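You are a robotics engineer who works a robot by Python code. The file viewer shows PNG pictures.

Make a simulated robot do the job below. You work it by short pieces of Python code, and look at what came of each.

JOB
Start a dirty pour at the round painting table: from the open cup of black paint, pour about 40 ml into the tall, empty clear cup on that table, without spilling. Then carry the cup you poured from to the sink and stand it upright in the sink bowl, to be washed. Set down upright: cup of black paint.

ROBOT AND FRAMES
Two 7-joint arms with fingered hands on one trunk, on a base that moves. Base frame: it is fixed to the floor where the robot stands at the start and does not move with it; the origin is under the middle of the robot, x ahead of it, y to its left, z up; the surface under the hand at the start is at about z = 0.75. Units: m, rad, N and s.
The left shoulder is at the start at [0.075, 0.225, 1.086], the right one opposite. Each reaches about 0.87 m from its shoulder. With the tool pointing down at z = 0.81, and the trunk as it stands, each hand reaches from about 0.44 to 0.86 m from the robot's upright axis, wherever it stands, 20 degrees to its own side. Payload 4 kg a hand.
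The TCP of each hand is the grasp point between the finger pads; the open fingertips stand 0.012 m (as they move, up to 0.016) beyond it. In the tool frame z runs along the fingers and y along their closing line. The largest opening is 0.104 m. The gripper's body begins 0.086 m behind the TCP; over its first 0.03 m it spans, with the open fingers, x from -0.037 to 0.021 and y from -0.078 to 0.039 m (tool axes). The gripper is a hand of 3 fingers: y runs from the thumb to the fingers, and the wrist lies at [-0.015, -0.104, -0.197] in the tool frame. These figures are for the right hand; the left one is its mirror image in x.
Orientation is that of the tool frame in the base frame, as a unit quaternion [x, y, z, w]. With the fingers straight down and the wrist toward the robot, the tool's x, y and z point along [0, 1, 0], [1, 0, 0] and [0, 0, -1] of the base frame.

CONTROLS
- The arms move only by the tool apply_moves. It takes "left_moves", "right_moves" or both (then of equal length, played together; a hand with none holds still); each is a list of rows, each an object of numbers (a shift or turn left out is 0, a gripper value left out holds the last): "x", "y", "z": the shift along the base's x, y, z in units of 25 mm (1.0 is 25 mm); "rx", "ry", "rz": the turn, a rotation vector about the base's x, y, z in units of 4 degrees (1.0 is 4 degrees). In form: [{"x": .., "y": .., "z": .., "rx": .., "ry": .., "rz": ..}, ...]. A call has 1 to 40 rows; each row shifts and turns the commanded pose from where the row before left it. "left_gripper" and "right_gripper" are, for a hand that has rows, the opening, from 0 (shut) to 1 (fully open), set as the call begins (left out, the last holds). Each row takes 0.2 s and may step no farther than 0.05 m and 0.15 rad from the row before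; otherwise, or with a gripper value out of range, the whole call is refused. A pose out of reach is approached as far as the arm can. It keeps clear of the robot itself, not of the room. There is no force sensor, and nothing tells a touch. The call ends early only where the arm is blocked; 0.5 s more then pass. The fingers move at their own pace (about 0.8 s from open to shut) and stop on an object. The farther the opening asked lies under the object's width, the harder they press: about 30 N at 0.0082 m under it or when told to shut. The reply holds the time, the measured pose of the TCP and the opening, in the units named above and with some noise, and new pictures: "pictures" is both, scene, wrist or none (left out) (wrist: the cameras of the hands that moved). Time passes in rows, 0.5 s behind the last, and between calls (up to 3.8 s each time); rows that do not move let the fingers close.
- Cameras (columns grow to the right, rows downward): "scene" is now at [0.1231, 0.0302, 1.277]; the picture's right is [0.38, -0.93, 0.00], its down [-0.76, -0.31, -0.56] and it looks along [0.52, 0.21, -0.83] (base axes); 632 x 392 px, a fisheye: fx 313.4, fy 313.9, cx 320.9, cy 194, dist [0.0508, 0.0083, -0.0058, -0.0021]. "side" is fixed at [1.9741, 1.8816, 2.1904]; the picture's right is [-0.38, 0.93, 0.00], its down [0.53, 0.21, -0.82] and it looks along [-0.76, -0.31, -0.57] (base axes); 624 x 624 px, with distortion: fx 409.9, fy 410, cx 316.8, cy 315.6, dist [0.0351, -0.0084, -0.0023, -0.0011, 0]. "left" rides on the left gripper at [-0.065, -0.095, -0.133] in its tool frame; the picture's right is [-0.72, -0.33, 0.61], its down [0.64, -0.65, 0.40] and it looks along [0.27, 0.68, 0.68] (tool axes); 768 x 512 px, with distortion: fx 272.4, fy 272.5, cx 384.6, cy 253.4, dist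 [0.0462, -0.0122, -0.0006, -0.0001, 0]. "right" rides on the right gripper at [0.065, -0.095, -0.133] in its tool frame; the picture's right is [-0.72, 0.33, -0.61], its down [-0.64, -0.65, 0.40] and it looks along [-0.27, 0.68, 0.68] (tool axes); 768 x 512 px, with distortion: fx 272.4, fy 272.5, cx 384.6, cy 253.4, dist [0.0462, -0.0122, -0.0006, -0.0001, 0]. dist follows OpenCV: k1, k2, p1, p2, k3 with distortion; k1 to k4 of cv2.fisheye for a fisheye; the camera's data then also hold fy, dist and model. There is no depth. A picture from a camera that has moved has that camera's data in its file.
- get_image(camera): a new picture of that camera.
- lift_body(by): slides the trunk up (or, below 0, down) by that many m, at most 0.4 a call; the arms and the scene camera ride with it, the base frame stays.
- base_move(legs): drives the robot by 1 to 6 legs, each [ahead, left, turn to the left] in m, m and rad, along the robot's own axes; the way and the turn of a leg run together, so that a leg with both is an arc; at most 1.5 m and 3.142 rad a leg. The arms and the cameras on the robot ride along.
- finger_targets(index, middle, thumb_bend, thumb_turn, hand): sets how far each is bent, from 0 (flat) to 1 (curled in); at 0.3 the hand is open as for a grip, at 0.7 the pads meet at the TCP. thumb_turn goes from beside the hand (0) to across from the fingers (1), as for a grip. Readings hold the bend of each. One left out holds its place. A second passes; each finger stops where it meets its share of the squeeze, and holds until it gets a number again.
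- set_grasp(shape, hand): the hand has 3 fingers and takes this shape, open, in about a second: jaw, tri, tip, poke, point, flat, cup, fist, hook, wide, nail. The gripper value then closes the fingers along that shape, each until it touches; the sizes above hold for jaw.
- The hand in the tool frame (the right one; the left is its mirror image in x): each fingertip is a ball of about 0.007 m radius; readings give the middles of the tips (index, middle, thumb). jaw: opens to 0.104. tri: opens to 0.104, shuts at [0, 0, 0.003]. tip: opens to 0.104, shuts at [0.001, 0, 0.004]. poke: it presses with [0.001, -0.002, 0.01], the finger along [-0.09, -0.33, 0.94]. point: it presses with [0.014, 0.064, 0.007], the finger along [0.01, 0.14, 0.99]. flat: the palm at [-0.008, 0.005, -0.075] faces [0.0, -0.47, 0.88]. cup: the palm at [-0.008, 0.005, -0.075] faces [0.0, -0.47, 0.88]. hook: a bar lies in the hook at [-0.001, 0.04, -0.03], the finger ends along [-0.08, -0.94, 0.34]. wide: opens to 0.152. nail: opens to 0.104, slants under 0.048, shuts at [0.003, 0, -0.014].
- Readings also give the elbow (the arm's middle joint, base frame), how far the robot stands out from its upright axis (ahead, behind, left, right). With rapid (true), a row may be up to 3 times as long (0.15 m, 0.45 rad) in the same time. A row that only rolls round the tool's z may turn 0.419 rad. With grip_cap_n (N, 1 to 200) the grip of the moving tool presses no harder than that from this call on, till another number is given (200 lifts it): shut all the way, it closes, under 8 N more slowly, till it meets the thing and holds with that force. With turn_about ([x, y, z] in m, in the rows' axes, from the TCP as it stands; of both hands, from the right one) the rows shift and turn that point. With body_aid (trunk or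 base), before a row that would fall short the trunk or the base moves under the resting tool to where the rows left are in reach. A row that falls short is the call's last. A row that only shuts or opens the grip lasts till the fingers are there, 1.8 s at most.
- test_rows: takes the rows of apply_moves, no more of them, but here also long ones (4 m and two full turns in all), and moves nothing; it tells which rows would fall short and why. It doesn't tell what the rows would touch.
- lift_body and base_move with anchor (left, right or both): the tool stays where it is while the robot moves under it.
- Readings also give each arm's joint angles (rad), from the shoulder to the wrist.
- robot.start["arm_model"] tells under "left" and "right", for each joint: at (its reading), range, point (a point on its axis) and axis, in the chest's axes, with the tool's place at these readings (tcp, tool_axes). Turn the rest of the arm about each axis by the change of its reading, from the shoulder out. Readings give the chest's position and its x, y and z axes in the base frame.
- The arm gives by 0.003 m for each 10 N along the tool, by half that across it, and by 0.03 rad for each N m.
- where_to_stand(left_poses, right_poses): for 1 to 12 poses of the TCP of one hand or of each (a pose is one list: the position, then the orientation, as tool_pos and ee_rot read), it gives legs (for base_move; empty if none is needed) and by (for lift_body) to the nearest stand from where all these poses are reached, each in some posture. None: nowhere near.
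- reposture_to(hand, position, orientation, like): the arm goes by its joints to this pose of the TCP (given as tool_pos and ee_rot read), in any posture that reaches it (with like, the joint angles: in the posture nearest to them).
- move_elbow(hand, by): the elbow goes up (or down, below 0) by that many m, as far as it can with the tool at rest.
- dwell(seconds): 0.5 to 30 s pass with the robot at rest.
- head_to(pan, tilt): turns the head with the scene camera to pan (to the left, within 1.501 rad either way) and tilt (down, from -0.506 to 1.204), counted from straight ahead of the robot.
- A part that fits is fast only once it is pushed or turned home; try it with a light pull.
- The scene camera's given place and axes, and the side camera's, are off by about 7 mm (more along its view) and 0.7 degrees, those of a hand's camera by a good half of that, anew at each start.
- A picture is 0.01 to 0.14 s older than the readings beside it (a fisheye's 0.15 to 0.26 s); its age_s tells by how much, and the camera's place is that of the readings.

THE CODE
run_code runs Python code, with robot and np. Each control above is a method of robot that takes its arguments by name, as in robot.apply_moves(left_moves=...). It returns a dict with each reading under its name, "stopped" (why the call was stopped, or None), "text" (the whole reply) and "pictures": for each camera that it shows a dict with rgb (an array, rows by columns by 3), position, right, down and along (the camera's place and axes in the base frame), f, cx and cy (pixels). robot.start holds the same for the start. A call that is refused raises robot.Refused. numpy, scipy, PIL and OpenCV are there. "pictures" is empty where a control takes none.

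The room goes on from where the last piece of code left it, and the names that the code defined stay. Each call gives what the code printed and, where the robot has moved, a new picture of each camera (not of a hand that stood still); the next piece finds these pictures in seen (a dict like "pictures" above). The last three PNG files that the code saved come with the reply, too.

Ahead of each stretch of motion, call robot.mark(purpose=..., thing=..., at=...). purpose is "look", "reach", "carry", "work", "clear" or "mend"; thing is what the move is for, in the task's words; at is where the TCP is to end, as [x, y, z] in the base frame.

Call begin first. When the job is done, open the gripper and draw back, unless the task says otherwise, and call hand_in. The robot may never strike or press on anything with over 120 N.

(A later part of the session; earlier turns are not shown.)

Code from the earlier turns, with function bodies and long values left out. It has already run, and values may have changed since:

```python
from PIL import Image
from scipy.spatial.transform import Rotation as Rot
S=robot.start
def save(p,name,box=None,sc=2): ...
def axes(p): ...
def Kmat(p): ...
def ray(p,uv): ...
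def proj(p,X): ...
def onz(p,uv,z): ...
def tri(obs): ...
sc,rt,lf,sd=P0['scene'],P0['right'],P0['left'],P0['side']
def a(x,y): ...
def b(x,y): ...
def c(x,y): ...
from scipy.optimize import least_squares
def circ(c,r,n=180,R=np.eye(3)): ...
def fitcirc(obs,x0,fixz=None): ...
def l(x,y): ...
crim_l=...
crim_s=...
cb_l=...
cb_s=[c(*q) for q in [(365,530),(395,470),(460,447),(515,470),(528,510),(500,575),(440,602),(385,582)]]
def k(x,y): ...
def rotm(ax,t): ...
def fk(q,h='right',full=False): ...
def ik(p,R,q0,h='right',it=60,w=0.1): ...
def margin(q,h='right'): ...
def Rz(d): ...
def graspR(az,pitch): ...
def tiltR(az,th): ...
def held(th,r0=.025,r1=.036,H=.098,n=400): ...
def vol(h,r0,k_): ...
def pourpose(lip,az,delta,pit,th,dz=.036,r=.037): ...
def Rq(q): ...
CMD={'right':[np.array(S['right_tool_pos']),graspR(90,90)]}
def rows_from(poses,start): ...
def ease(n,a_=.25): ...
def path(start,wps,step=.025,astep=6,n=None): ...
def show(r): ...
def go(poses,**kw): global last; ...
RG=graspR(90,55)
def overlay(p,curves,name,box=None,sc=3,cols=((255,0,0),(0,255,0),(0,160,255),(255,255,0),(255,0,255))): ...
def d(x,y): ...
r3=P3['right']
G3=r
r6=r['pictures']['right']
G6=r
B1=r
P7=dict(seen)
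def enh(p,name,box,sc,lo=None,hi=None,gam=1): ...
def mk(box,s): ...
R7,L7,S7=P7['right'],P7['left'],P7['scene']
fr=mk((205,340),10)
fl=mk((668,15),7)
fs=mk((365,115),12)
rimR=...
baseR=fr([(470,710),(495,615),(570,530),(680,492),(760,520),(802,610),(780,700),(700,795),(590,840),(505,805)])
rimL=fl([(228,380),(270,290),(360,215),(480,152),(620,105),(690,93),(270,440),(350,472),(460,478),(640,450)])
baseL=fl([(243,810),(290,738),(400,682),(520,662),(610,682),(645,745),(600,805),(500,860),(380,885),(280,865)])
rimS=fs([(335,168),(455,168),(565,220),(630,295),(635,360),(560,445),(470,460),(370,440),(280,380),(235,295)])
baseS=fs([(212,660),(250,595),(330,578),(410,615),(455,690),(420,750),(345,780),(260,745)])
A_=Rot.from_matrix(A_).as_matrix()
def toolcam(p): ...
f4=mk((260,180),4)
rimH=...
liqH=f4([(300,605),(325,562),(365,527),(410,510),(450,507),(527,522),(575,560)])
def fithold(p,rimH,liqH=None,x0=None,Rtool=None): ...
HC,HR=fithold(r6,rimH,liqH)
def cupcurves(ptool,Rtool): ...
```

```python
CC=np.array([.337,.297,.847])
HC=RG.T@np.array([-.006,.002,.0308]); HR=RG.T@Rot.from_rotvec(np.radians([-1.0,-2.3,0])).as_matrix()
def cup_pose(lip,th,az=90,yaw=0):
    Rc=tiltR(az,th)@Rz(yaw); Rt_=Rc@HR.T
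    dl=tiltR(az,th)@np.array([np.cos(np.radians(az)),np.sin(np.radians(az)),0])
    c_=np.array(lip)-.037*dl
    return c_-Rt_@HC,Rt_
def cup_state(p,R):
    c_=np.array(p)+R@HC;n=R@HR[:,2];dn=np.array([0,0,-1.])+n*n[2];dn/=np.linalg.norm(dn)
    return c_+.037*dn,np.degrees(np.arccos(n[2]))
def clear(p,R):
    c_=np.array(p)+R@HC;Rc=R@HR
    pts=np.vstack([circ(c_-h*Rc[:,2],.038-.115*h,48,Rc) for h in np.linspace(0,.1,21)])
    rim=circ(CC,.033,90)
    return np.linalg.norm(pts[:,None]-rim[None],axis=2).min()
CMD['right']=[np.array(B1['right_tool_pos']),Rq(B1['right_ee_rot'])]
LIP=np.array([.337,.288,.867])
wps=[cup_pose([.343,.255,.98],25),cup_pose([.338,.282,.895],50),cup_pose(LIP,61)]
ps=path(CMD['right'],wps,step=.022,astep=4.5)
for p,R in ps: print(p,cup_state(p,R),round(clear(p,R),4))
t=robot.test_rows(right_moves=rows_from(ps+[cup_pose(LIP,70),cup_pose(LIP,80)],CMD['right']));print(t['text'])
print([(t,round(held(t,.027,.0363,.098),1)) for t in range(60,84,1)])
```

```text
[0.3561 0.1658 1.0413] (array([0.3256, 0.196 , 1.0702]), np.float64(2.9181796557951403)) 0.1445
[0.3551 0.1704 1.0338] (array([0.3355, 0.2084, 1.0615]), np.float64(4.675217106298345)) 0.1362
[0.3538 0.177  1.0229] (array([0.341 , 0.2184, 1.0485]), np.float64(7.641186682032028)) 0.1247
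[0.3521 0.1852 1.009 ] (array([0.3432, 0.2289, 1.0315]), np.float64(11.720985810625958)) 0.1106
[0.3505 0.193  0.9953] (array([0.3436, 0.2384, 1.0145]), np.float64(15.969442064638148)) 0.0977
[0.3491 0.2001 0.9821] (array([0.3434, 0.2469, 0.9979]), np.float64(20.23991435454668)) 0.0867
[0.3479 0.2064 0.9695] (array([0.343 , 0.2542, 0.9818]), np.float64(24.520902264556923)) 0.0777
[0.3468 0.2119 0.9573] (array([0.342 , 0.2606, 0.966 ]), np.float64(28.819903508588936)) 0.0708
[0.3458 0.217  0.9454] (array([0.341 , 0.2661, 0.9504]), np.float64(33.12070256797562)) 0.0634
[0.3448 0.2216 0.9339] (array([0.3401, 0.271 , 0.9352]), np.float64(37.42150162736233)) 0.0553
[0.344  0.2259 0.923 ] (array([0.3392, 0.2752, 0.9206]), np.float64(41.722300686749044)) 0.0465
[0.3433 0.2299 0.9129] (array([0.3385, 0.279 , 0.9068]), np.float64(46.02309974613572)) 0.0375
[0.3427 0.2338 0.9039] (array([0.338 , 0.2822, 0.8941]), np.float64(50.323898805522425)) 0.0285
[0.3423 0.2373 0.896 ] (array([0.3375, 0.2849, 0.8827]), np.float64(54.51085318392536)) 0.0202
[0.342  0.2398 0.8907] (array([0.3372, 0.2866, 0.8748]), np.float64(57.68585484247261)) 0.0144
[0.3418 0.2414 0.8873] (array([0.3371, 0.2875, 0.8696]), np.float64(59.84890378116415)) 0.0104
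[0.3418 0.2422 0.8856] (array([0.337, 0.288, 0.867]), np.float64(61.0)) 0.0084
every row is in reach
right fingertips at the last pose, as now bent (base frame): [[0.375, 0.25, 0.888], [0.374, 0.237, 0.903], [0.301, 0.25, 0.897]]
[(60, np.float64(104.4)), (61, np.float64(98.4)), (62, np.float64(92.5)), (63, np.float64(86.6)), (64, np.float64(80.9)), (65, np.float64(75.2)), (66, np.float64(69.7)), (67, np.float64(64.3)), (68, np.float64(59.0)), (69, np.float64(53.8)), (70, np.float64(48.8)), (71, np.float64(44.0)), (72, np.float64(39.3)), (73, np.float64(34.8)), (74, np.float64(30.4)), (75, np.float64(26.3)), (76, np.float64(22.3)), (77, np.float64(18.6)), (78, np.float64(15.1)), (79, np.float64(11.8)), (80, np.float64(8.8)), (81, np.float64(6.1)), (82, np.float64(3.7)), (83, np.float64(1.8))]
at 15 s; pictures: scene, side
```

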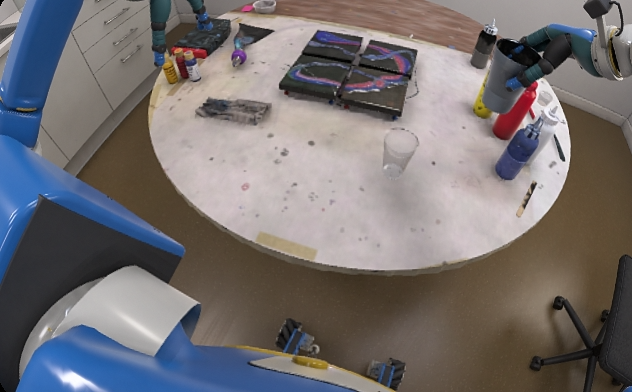

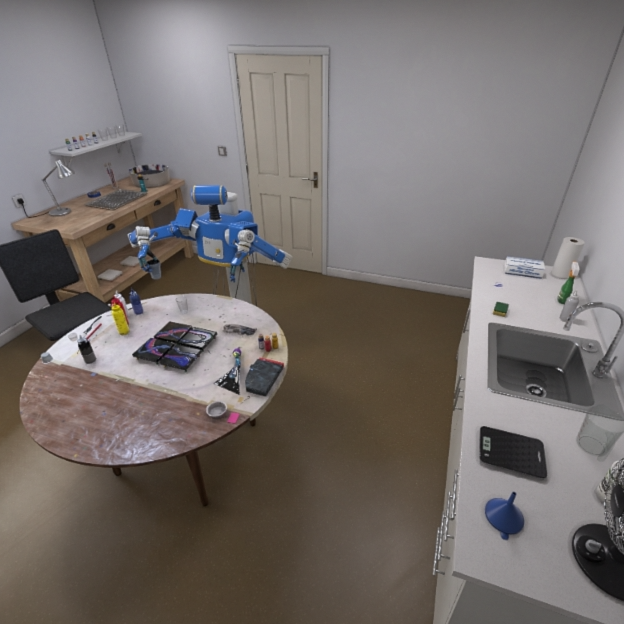

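```python
LIP=np.array([.337,.288,.872])
wps=[cup_pose([.343,.255,.985],25),cup_pose([.338,.282,.90],50),cup_pose(LIP,61)]
ps=path(CMD['right'],wps,step=.022,astep=4.2)
robot.mark(purpose="work",thing="cup of black paint",at=ps[-1][0].tolist())
r=go(ps,pictures='both')
def rep(r):
    p_,R_=np.array(r['right_tool_pos']),Rq(r['right_ee_rot'])
    print('lip, tilt',cup_state(p_,R_),'clear',clear(p_,R_),r['right_fingertips'])
rep(r)
W=r['pictures']['right']
overlay(W,cupcurves(r['right_tool_pos'],Rq(r['right_ee_rot']))[:1]+[circ(CC,.0325,48),circ([.337,.297,.752],.0213,36)],'a.png',(130,150,480,450),3.2)
save(r['pictures']['scene'],'b.png',(330,40,520,220),5)
```

```text
{'stopped': None, 't': 18.6, 'right_tool_pos': [0.3412, 0.2423, 0.8874], 'right_ee_rot': [0.7, 0.681, -0.161, 0.145], 'right_finger_gap': 0.0598, 'right_joint angles': [1.587, 0.52, -1.415, 1.724, -2.176, 1.78, -1.777], 'right_elbow': [0.1901, 0.0002, 1.1232], 'chest position': [-0.2157, 0.2563, 1.0791], 'robot x, y, heading': [-0.2187, 0.2559, -0.003]}
err pos [-0.0006  0.0001 -0.0032] rot deg [ 0.0112 -0.2005  0.2186]
lip, tilt (array([0.3362, 0.2881, 0.8688]), np.float64(60.98937330943558)) clear 0.010001126232422022 [[0.0069, 0.0344, 0.0067], [-0.0117, 0.0321, 0.0058], [0.0001, -0.0402, 0.0033]]
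at 19 s; pictures: scene, right, side, a.png, b.png
```

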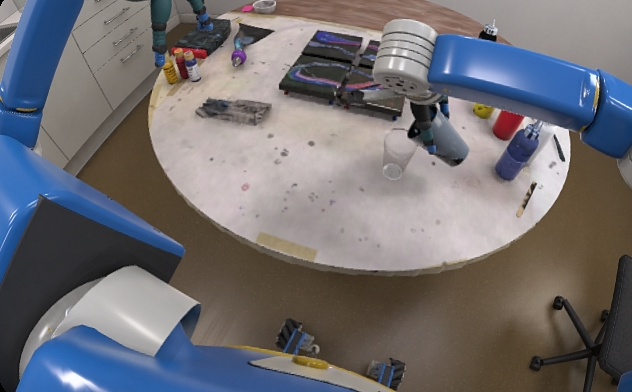

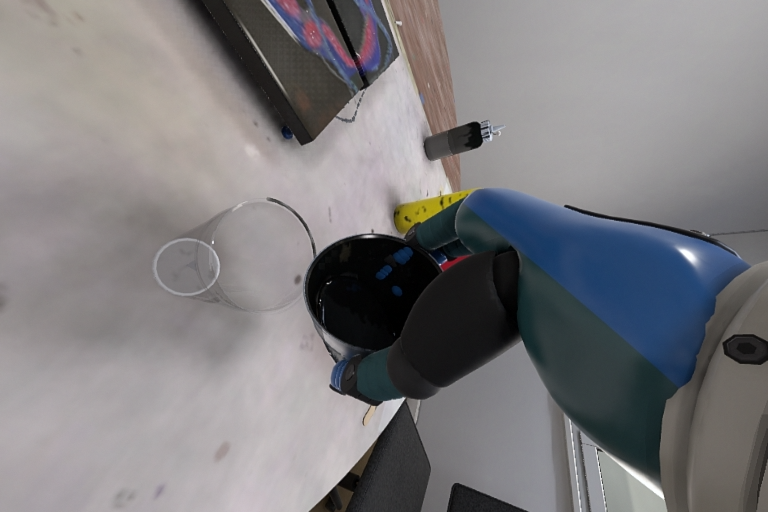

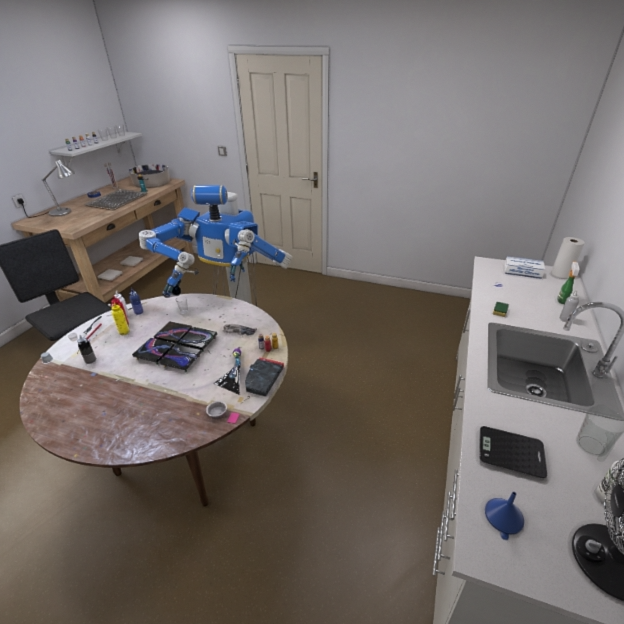

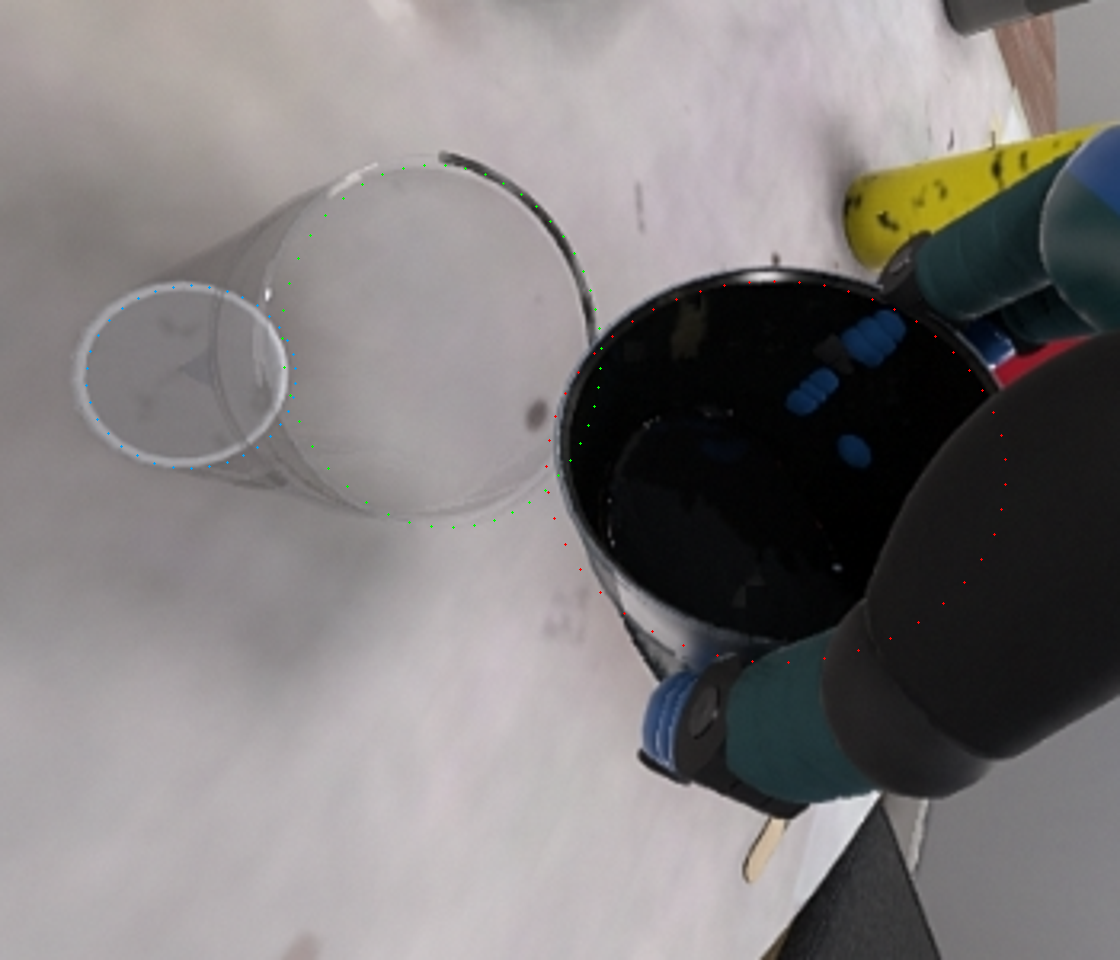

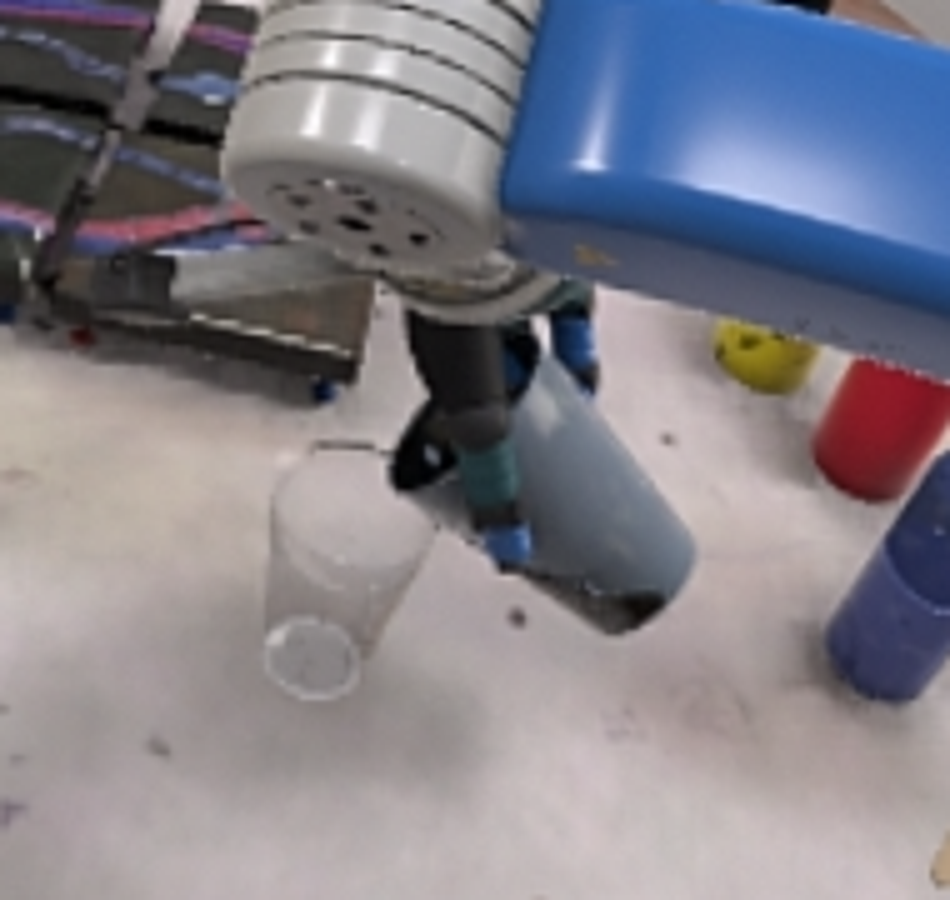

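```python
def wcam(r,p=None):
    p=r['pictures']['right'] if p is None else p
    q=dict(p);R_=Rq(r['right_ee_rot']);q['position']=np.array(r['right_tool_pos'])+R_@[.065,-.095,-.133];q['right'],q['down'],q['along']=A_@R_.T;return q
G8=r;W8=wcam(r);print(W8['position'],W['position'])
f32=mk((130,150),3.2)
rimW=f32([(445,157),(500,182),(555,235),(585,295),(592,335),(370,167),(335,192),(290,250),(268,300),(275,400),(320,475),(400,520),(480,515),(540,475)])
baseW=f32([(73,375),(100,315),(185,280),(255,305),(289,375),(255,440),(180,468),(105,440)])
for z in (.845,.847,.85): print(fitcirc([(W8,rimW)],[.34,.3,.85,.03],z))
print(fitcirc([(W8,baseW)],[.34,.3,.75,.02],.752))
print(fitcirc([(W8,rimW),(wcam(B1,R7),rimR)],[.34,.3,.85,.03]),fitcirc([(W8,baseW),(wcam(B1,R7),baseR)],[.34,.3,.75,.02]))
def hitcone(p,uv,r):
    R_=Rq(r['right_ee_rot']);c_=np.array(r['right_tool_pos'])+R_@HC;n=R_@HR[:,2];out=[]
    for D in ray(p,np.array(uv)):
        ts=np.linspace(.35,.05,3000);X=p['position']+ts[:,None]*D;h=(X-c_)@n;rad=np.linalg.norm(X-c_-h[:,None]*n,axis=1)
        ins=(rad<.0363+.094*h)&(h>-.098)&(h<0)
        if ins.any(): i=np.argmax(ins);out.append(np.r_[X[i],h[i]])
    return np.array(out)
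print(hitcone(W8,f32([(608,520),(612,480),(640,428),(700,412),(730,412),(612,545),(837,567)]),r))
enh(W,'a.png',(295,225,455,375),6,0,90,.7)
enh(W,'b.png',(140,185,330,325),5.5)
```

```text
[0.2514 0.3603 0.982 ] [0.2536 0.3614 0.9826]
(array([0.334 , 0.2978, 0.845 , 0.0325]), np.float64(0.00045789485769444317))
(array([0.3328, 0.2987, 0.847 , 0.032 ]), np.float64(0.00045121018579220796))
(array([0.331 , 0.3001, 0.85  , 0.0313]), np.float64(0.0004411831779388607))
(array([0.3331, 0.2982, 0.752 , 0.0215]), np.float64(0.0001676132541197363))
(array([0.3348, 0.2975, 0.8442, 0.0329]), np.float64(0.0005329822468611019)) (array([0.3341, 0.2978, 0.7501, 0.0216]), np.float64(0.0002796707314803005))
[[ 0.3247  0.2572  0.8584 -0.032 ]
 [ 0.3309  0.2615  0.8584 -0.0282]
 [ 0.3429  0.2631  0.8593 -0.0265]
 [ 0.3564  0.2531  0.8615 -0.0342]
 [ 0.3613  0.2477  0.8642 -0.0377]
 [ 0.3225  0.2522  0.8573 -0.0369]
 [ 0.3632  0.1855  0.8631 -0.0926]]
at 19 s; pictures: a.png, b.png
```

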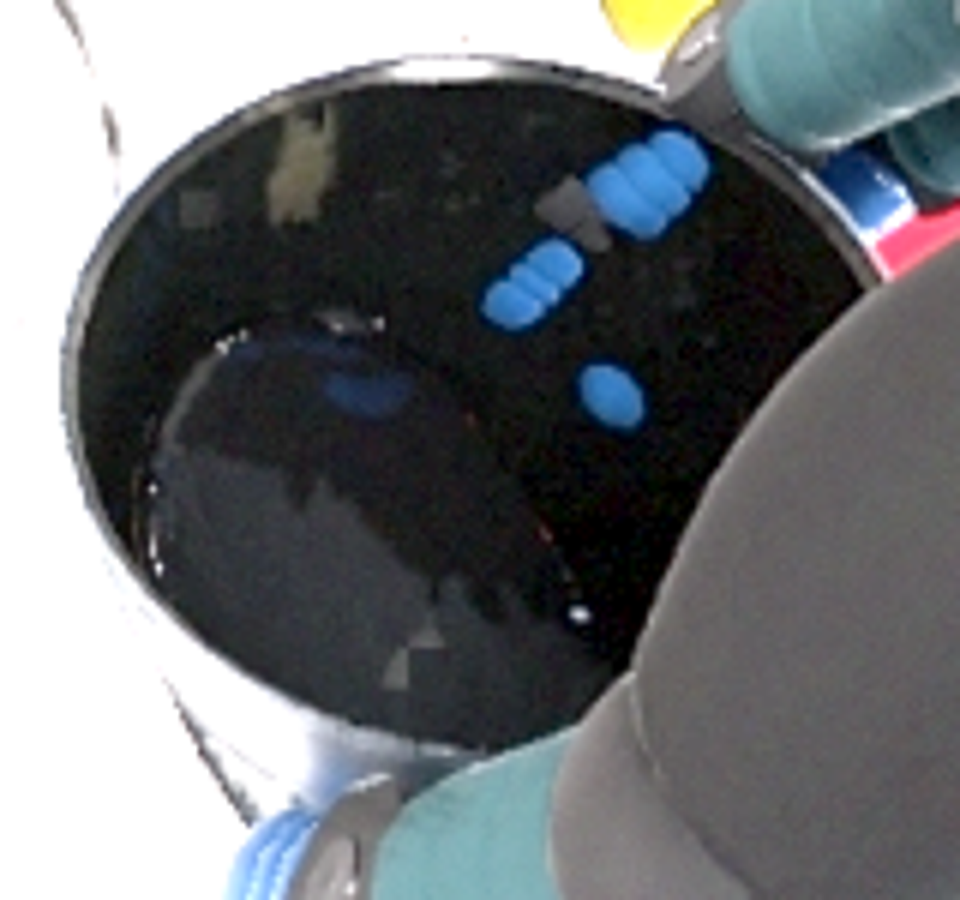

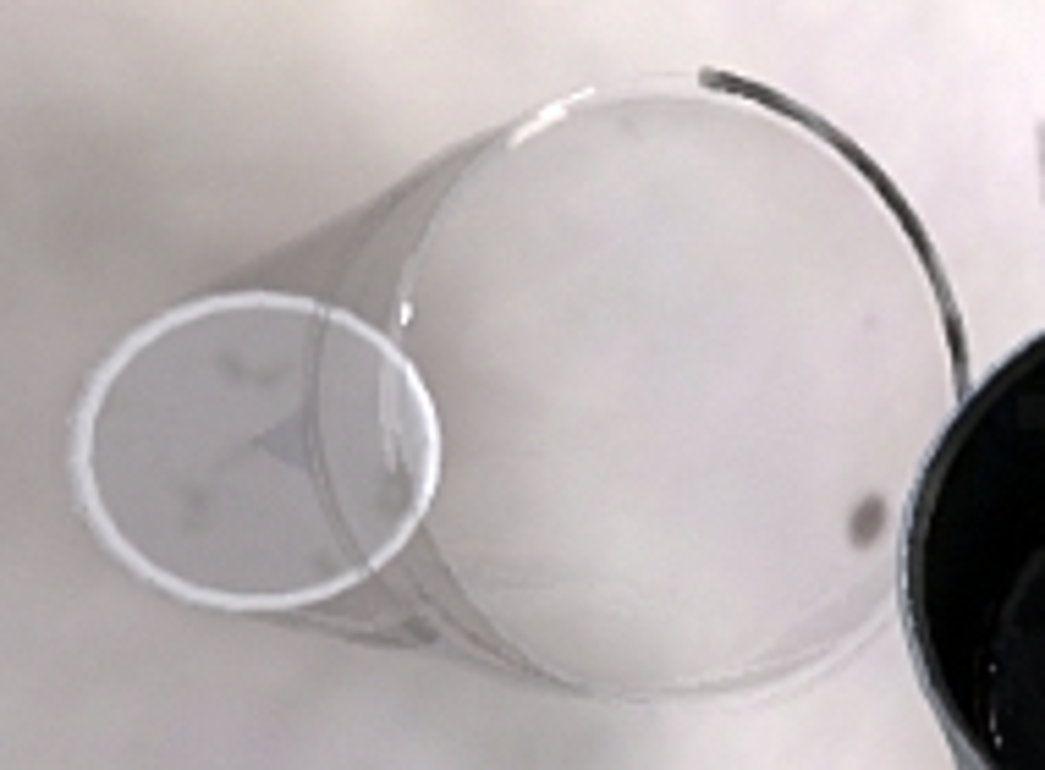

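```python
CC=np.array([.334,.298,.845])
LIP0=LIP.copy();LIP=np.array([.335,.290,.868])
e_=ease(14,.2)
ps=[cup_pose(LIP0+(LIP-LIP0)*min(1,s*1.5),61+11*s) for s in e_]
robot.mark(purpose="work",thing="cup of black paint",at=ps[-1][0].tolist())
r=go(ps,pictures='wrist');rep(r);G9=r
save(r['pictures']['right'],'a.png',(120,150,460,400),3)
```

```text
{'stopped': None, 't': 23.4, 'right_tool_pos': [0.34, 0.2473, 0.8946], 'right_ee_rot': [0.683, 0.662, -0.226, 0.209], 'right_finger_gap': 0.0598, 'right_joint angles': [1.796, 0.407, -1.635, 1.611, -2.002, 1.759, -1.782], 'right_elbow': [0.1825, 0.055, 1.1701], 'chest position': [-0.2174, 0.2573, 1.0751], 'robot x, y, heading': [-0.2188, 0.256, -0.003]}
err pos [ 0.0002 -0.0013 -0.0004] rot deg [0.1572 0.0517 0.1355]
lip, tilt (array([0.3352, 0.2888, 0.8677]), np.float64(71.84272753561316)) clear 0.01665321091664986 [[0.0069, 0.0344, 0.0067], [-0.0117, 0.0321, 0.0058], [0.0001, -0.0402, 0.0033]]
at 24 s; pictures: scene, right, side, a.png
```

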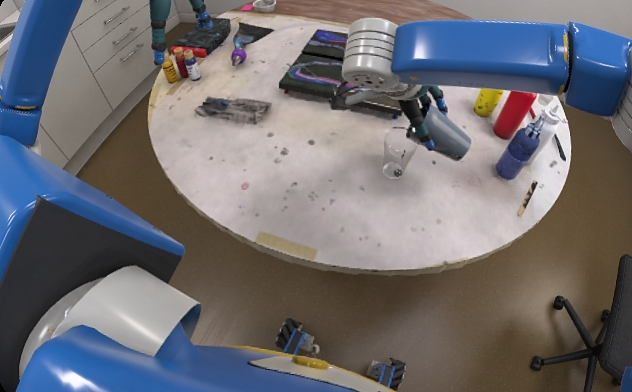

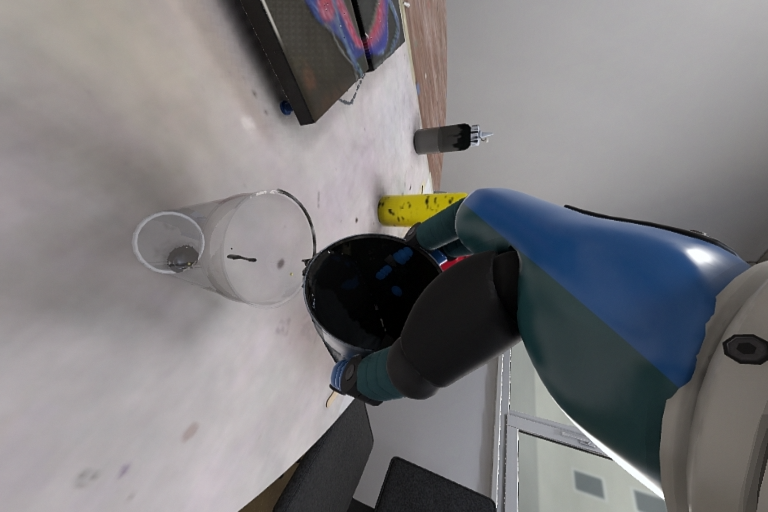

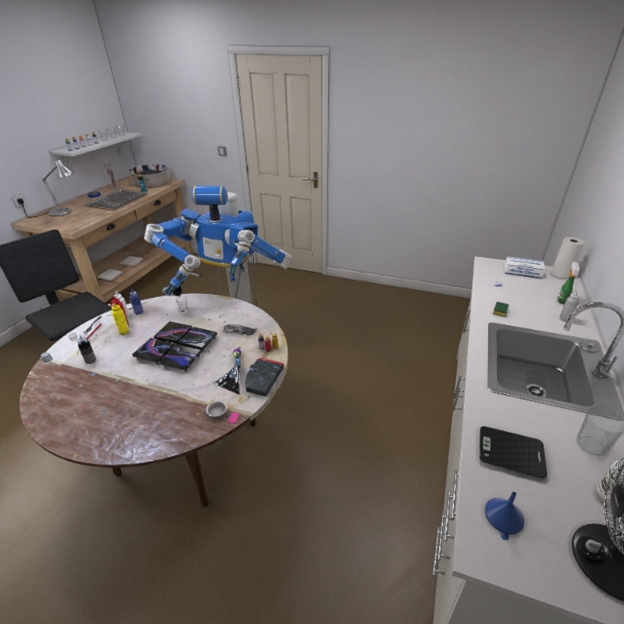

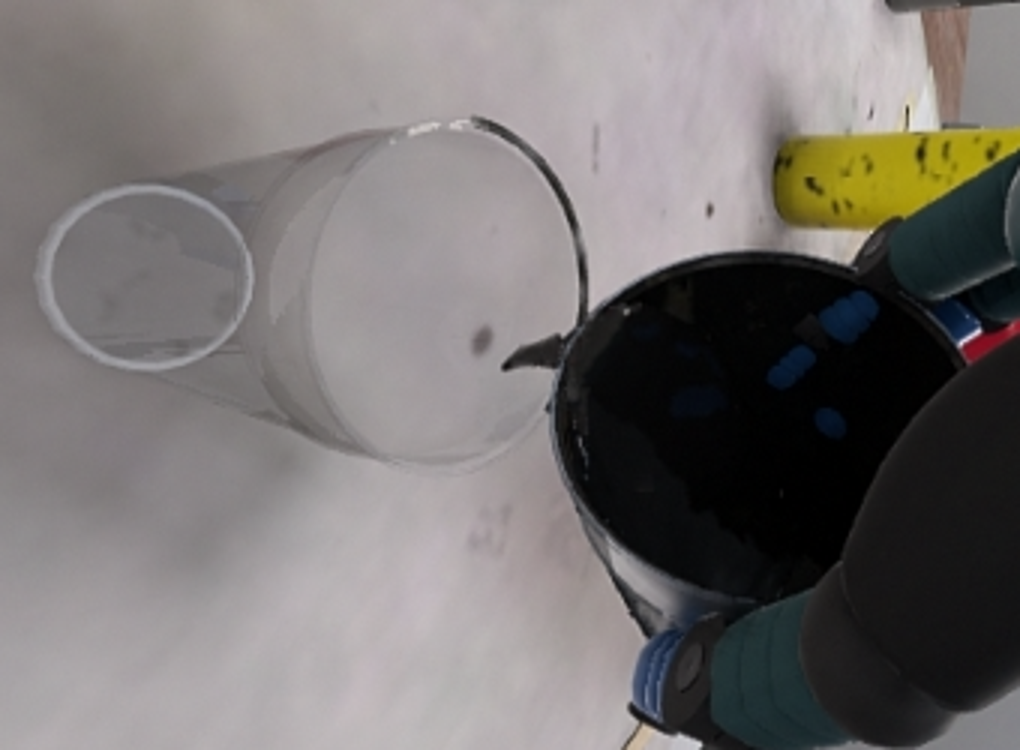

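```python
TH=72
def tilt_to(th,n,lip=None,pictures='wrist'):
    global TH,LIP
    lip=LIP if lip is None else np.array(lip)
    ps=[cup_pose(LIP+(lip-LIP)*s,TH+(th-TH)*s) for s in ease(n,.2)]
    r=go(ps,pictures=pictures);rep(r);TH=th;LIP=lip;return r
def strip(pics,name,box=(110,160,350,330),sc=2.2,cols=2):
    ims=[Image.fromarray(np.asarray(p['rgb']).astype(np.uint8)).crop(box) for p in pics]
    w,h=int(ims[0].width*sc),int(ims[0].height*sc);rows=(len(ims)+cols-1)//cols
    o=Image.new('RGB',(w*cols,h*rows))
    for i,im in enumerate(ims): o.paste(im.resize((w,h),Image.BICUBIC),(i%cols*w,i//cols*h))
    o.save(name)
r=tilt_to(76.5,7,[.335,.291,.866]);G10=r
pics=[seen['right'],r['pictures']['right']]
for i in range(2):
    g=robot.get_image(camera='right');pics.append(g['pictures']['right']);print(g.get('t'))
strip(pics,'a.png')
```

```text
{'stopped': None, 't': 30.3, 'right_tool_pos': [0.3402, 0.2507, 0.8958], 'right_ee_rot': [0.675, 0.652, -0.25, 0.237], 'right_finger_gap': 0.0598, 'right_joint angles': [1.847, 0.342, -1.702, 1.553, -1.96, 1.765, -1.801], 'right_elbow': [0.1799, 0.077, 1.1743], 'chest position': [-0.2158, 0.2567, 1.0764], 'robot x, y, heading': [-0.2188, 0.256, -0.003]}
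err pos [ 0.0004 -0.0011 -0.0003] rot deg [ 0.1906 -0.2168  0.1169]
lip, tilt (array([0.3353, 0.29  , 0.8658]), np.float64(76.30969327242664)) clear 0.0166732252027096 [[0.0069, 0.0344, 0.0067], [-0.0117, 0.0321, 0.0058], [0.0001, -0.0402, 0.0033]]
None
None
at 32 s; pictures: scene, right, side, a.png
```

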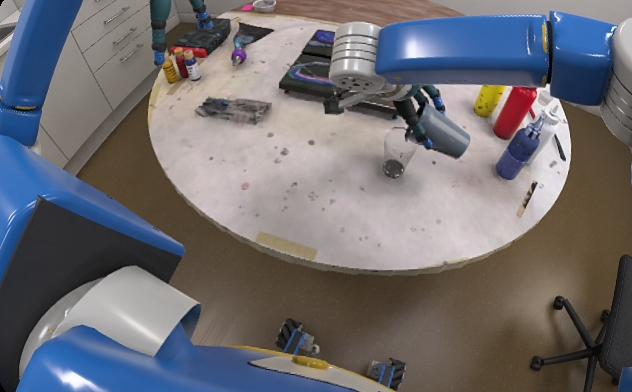

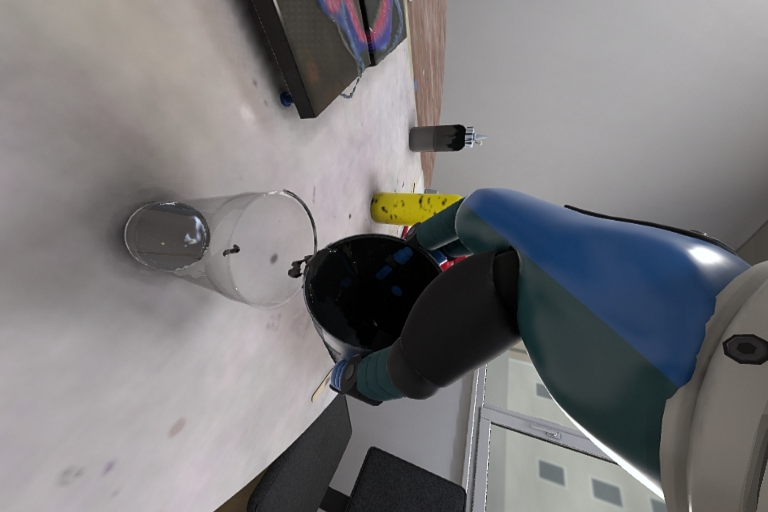

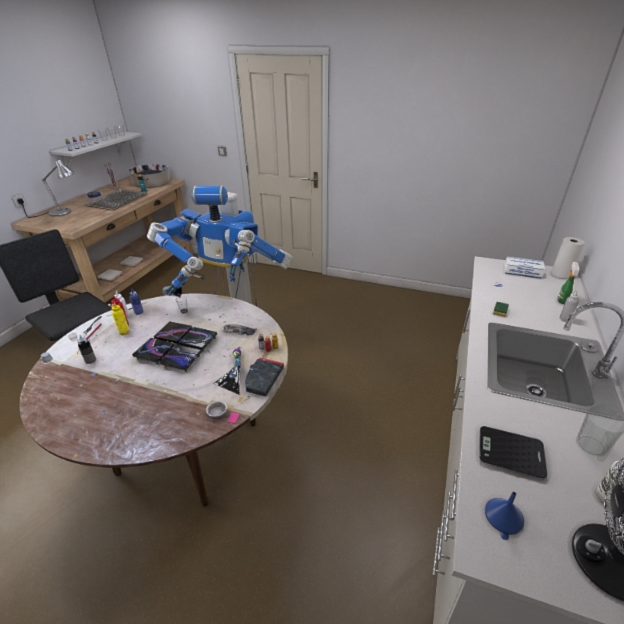

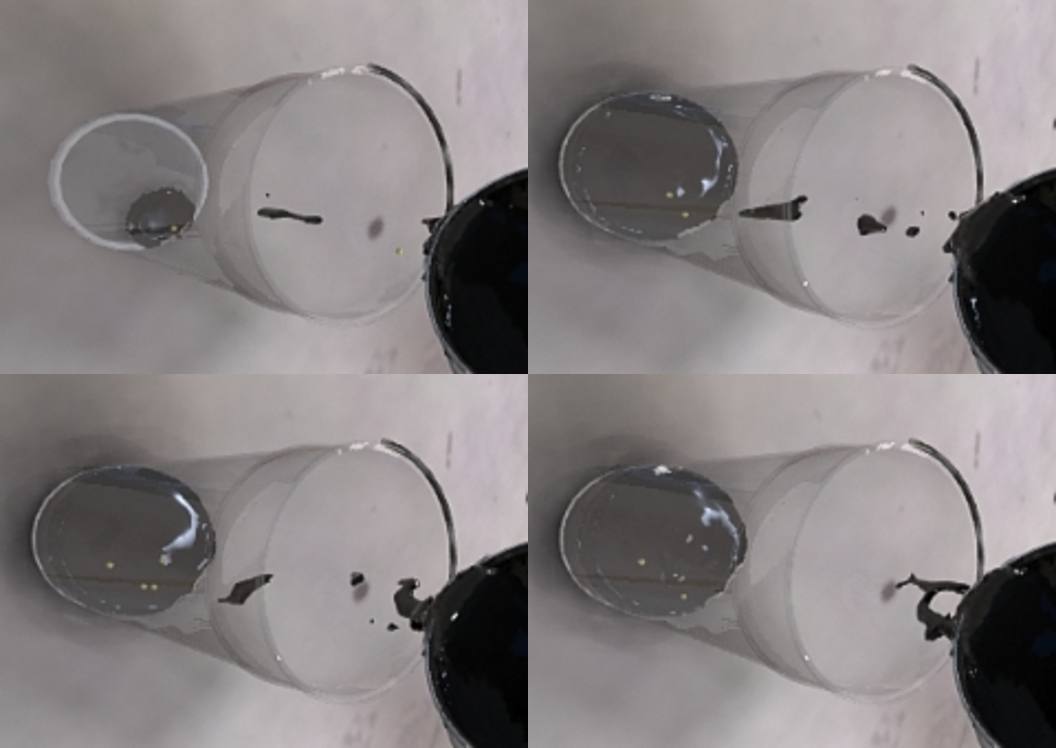

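```python
g=robot.get_image(camera='right');Wn=g['pictures']['right']
R0c,KC,Z0=.0203,.112,.7515
def cvol(h): return vol(h,R0c,KC)
def levelcurves(c_,hs): return [circ([c_[0],c_[1],Z0+h],R0c+KC*h,48) for h in hs]
Wc=wcam(G10,Wn)
overlay(Wc,levelcurves([.334,.298],(0,.01,.02,.026))+[circ([.334,.298,.845],.0325,60)],'a.png',(110,175,330,320),5)
enh(Wn,'b.png',(115,185,245,285),8)
print([(h,round(cvol(h/1000),1)) for h in range(6,34,2)])
```

```text
[(6, 8.0), (8, 10.8), (10, 13.7), (12, 16.6), (14, 19.6), (16, 22.6), (18, 25.7), (20, 28.9), (22, 32.1), (24, 35.4), (26, 38.7), (28, 42.1), (30, 45.6), (32, 49.2)]
at 37 s; pictures: a.png, b.png
```

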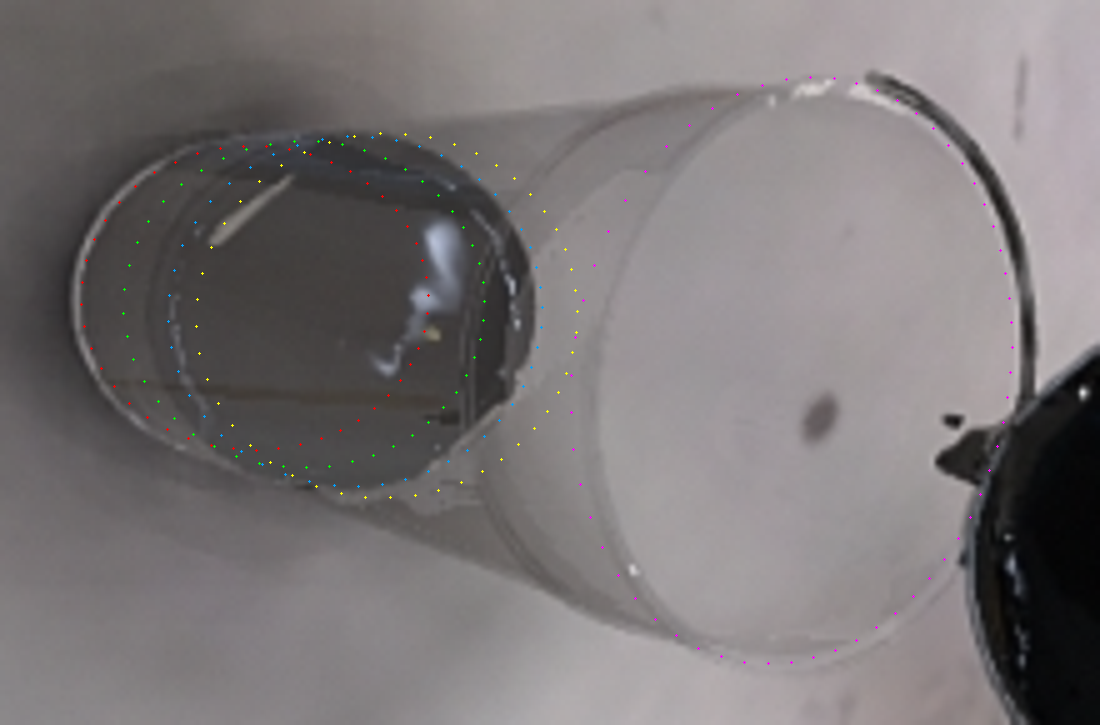

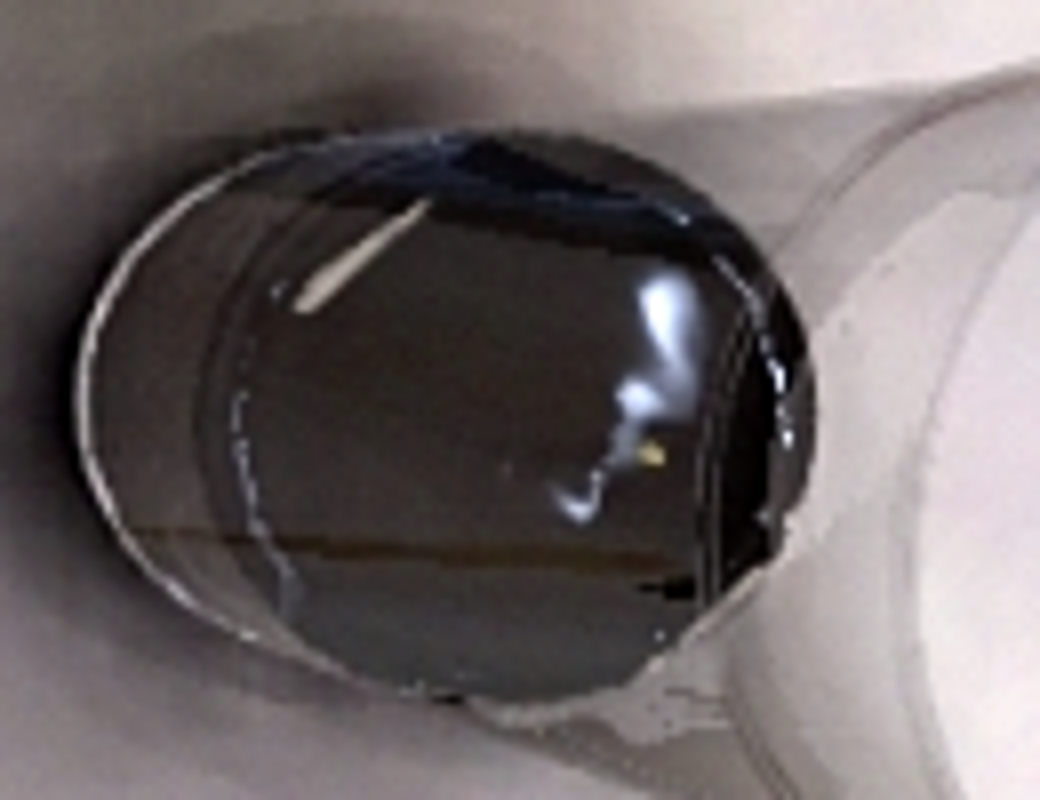

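```python
from scipy.ndimage import map_coordinates
def level(pc,c_=(.334,.298)):
    G=np.asarray(pc['rgb']).astype(float).mean(2)
    v=np.array(c_)-pc['position'][:2];a0=np.arctan2(v[1],v[0]);hs=np.linspace(.006,.045,157);out=[]
    for da in np.radians(np.linspace(-40,40,17)):
        X=np.c_[c_[0]+(R0c+KC*hs)*np.cos(a0+da),c_[1]+(R0c+KC*hs)*np.sin(a0+da),Z0+hs]
        u=proj(pc,X);g_=map_coordinates(G,[u[:,1],u[:,0]],order=1)
        thr=(np.percentile(g_,10)+np.percentile(g_,90))/2
        s_=np.cumsum(np.where(g_<thr,1,-1));out.append(hs[np.argmax(s_)])
    return float(np.median(out))
h=level(Wc);print('before',h,cvol(h))
log=[]
if .015<h<.022:
    r=tilt_to(79.5,4);pics=[r['pictures']['right']];cams=[wcam(r)]
    hs_=[level(cams[-1])];print(hs_[-1],cvol(hs_[-1]))
    for i in range(14):
        if cvol(hs_[-1])>=38.8: break
        if len(hs_)>=4 and hs_[-1]-hs_[-3]<.0006 and TH<83 and cvol(hs_[-1])<37.5 and i%3==0:
            r=tilt_to(TH+1.2,2);p_=r['pictures']['right']
        else: p_=robot.get_image(camera='right')['pictures']['right']
        pics.append(p_);cams.append(wcam(r,p_));hs_.append(level(cams[-1]));print(i,TH,hs_[-1],round(cvol(hs_[-1]),1))
    THmax=TH
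    r=tilt_to(60,6,[.335,.291,.873]);G11=r
    Wc=wcam(r);h=level(Wc);print('after',h,cvol(h))
    strip(pics[-4:],'b.png')
    overlay(Wc,levelcurves([.334,.298],(0,.02,.0268,.032))+[circ([.334,.298,.845],.0325,60)],'a.png',(130,185,350,330),5)
```

```text
before 0.018750000000000003 26.871809112021147
{'stopped': None, 't': 42.3, 'right_tool_pos': [0.3388, 0.2538, 0.8978], 'right_ee_rot': [0.668, 0.646, -0.268, 0.254], 'right_finger_gap': 0.0598, 'right_joint angles': [1.904, 0.297, -1.777, 1.522, -1.899, 1.74, -1.805], 'right_elbow': [0.1721, 0.0961, 1.1897], 'chest position': [-0.2165, 0.2563, 1.077], 'robot x, y, heading': [-0.2188, 0.256, -0.003]}
err pos [-0.001   0.0003 -0.0004] rot deg [ 0.1677 -0.049   0.1807]
lip, tilt (array([0.3339, 0.2914, 0.8657]), np.float64(79.33240200626582)) clear 0.017988290428150117 [[0.0069, 0.0344, 0.0067], [-0.0117, 0.0321, 0.0058], [0.0001, -0.0402, 0.0033]]
0.01925 27.66194392587184
0 79.5 0.018500000000000003 26.5
1 79.5 0.01975 28.5
2 79.5 0.0205 29.7
3 79.5 0.0205 29.7
4 79.5 0.021249999999999998 30.9
5 79.5 0.021249999999999998 30.9
6 79.5 0.022 32.1
7 79.5 0.02225 32.5
8 79.5 0.0225 32.9
{'stopped': None, 't': 48.6, 'right_tool_pos': [0.3396, 0.2546, 0.8985], 'right_ee_rot': [0.665, 0.642, -0.276, 0.263], 'right_finger_gap': 0.0598, 'right_joint angles': [1.909, 0.278, -1.782, 1.503, -1.897, 1.754, -1.817], 'right_elbow': [0.1749, 0.1014, 1.1875], 'chest position': [-0.2164, 0.2566, 1.077], 'robot x, y, heading': [-0.2188, 0.256, -0.003]}
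err pos [-0.0002  0.0005 -0.0004] rot deg [-0.1241 -0.1234  0.1422]
lip, tilt (array([0.3347, 0.2914, 0.8655]), np.float64(80.82426010765535)) clear 0.018390011264485487 [[0.0069, 0.0344, 0.0067], [-0.0117, 0.0321, 0.0058], [0.0001, -0.0402, 0.0033]]
9 80.7 0.0245 36.2
10 80.7 0.025 37.0
11 80.7 0.025 37.0
{'stopped': None, 't': 50.9, 'right_tool_pos': [0.3398, 0.2539, 0.899], 'right_ee_rot': [0.662, 0.64, -0.283, 0.269], 'right_finger_gap': 0.0598, 'right_joint angles': [1.911, 0.267, -1.789, 1.489, -1.894, 1.763, -1.834], 'right_elbow': [0.1745, 0.1065, 1.1874], 'chest position': [-0.2165, 0.2564, 1.077], 'robot x, y, heading': [-0.2188, 0.256, -0.003]}
err pos [ 0.     -0.0009 -0.0007] rot deg [-0.0497  0.0065  0.1906]
lip, tilt (array([0.3349, 0.29  , 0.8653]), np.float64(81.94973113150284)) clear 0.01862322114184587 [[0.0069, 0.0344, 0.0067], [-0.0117, 0.0321, 0.0058], [0.0001, -0.0402, 0.0033]]
12 81.9 0.0245 36.2
13 81.9 0.02475 36.6
{'stopped': None, 't': 53.4, 'right_tool_pos': [0.3414, 0.2436, 0.8922], 'right_ee_rot': [0.7, 0.683, -0.157, 0.138], 'right_finger_gap': 0.0598, 'right_joint angles': [1.843, 0.536, -1.691, 1.731, -1.944, 1.539, -1.653], 'right_elbow': [0.1794, 0.0175, 1.1932], 'chest position': [-0.2167, 0.256, 1.0792], 'robot x, y, heading': [-0.2188, 0.256, -0.003]}
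err pos [ 0.0016 -0.0013  0.0014] rot deg [-0.078   0.0535  0.3151]
lip, tilt (array([0.3364, 0.2897, 0.8744]), np.float64(60.077848797595415)) clear 0.016265097589243566 [[0.0069, 0.0344, 0.0067], [-0.0117, 0.0321, 0.0058], [0.0001, -0.0402, 0.0033]]
after 0.03 45.621693294235776
at 54 s; pictures: scene, right, side, b.png, a.png
```

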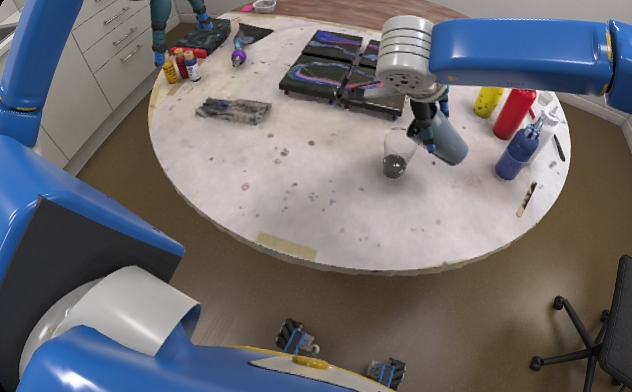

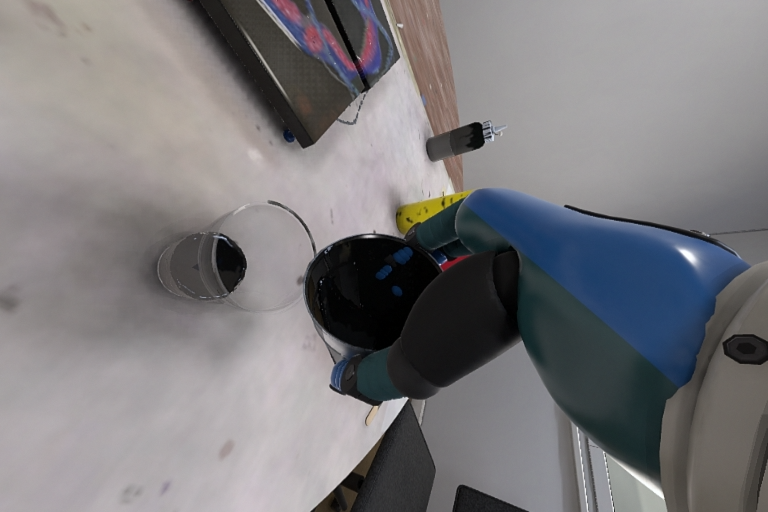

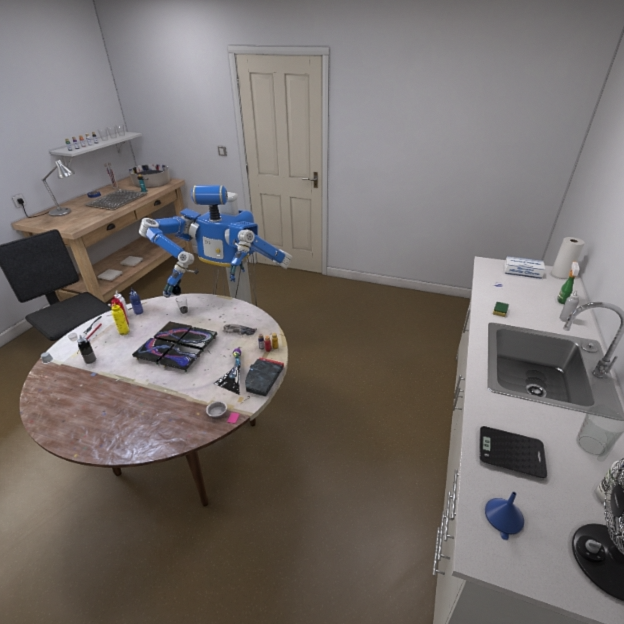

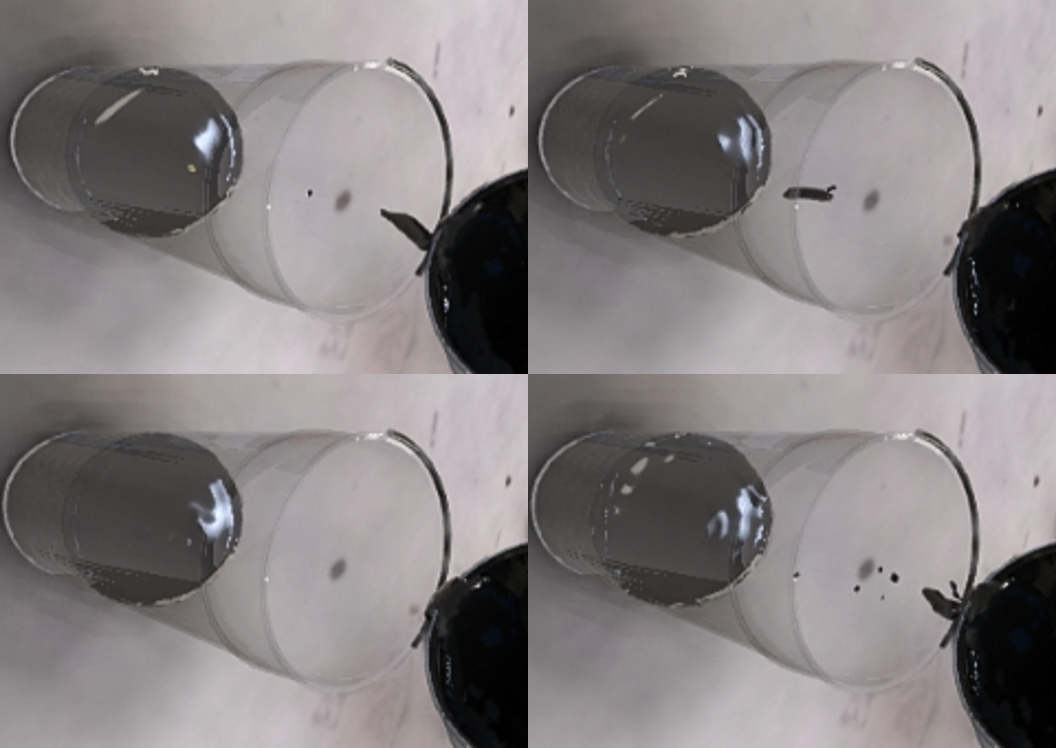

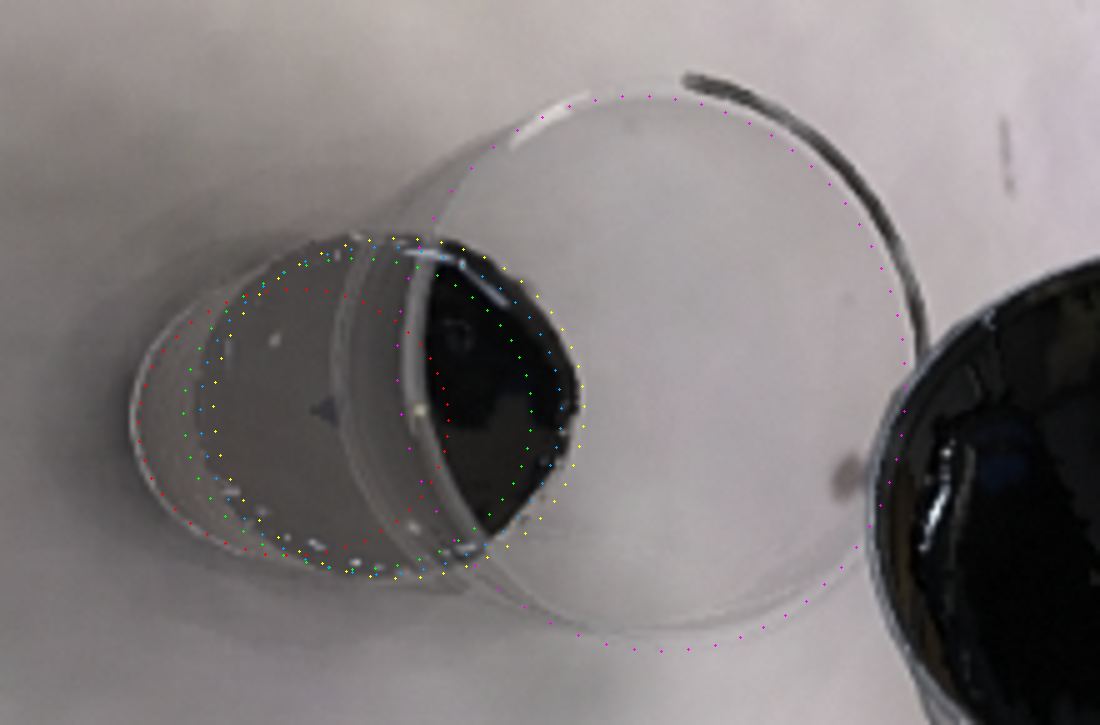

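```python
Lp=robot.get_image(camera='left')['pictures']['left']
Sp=robot.get_image(camera='scene')['pictures']['scene']
enh(Lp,'a.png',(678,15,768,155),7)
enh(Sp,'b.png',(365,115,435,195),12)
enh(pics[-1],'c.png',(100,170,330,320),5)
```

```text
at 59 s; pictures: a.png, b.png, c.png
```

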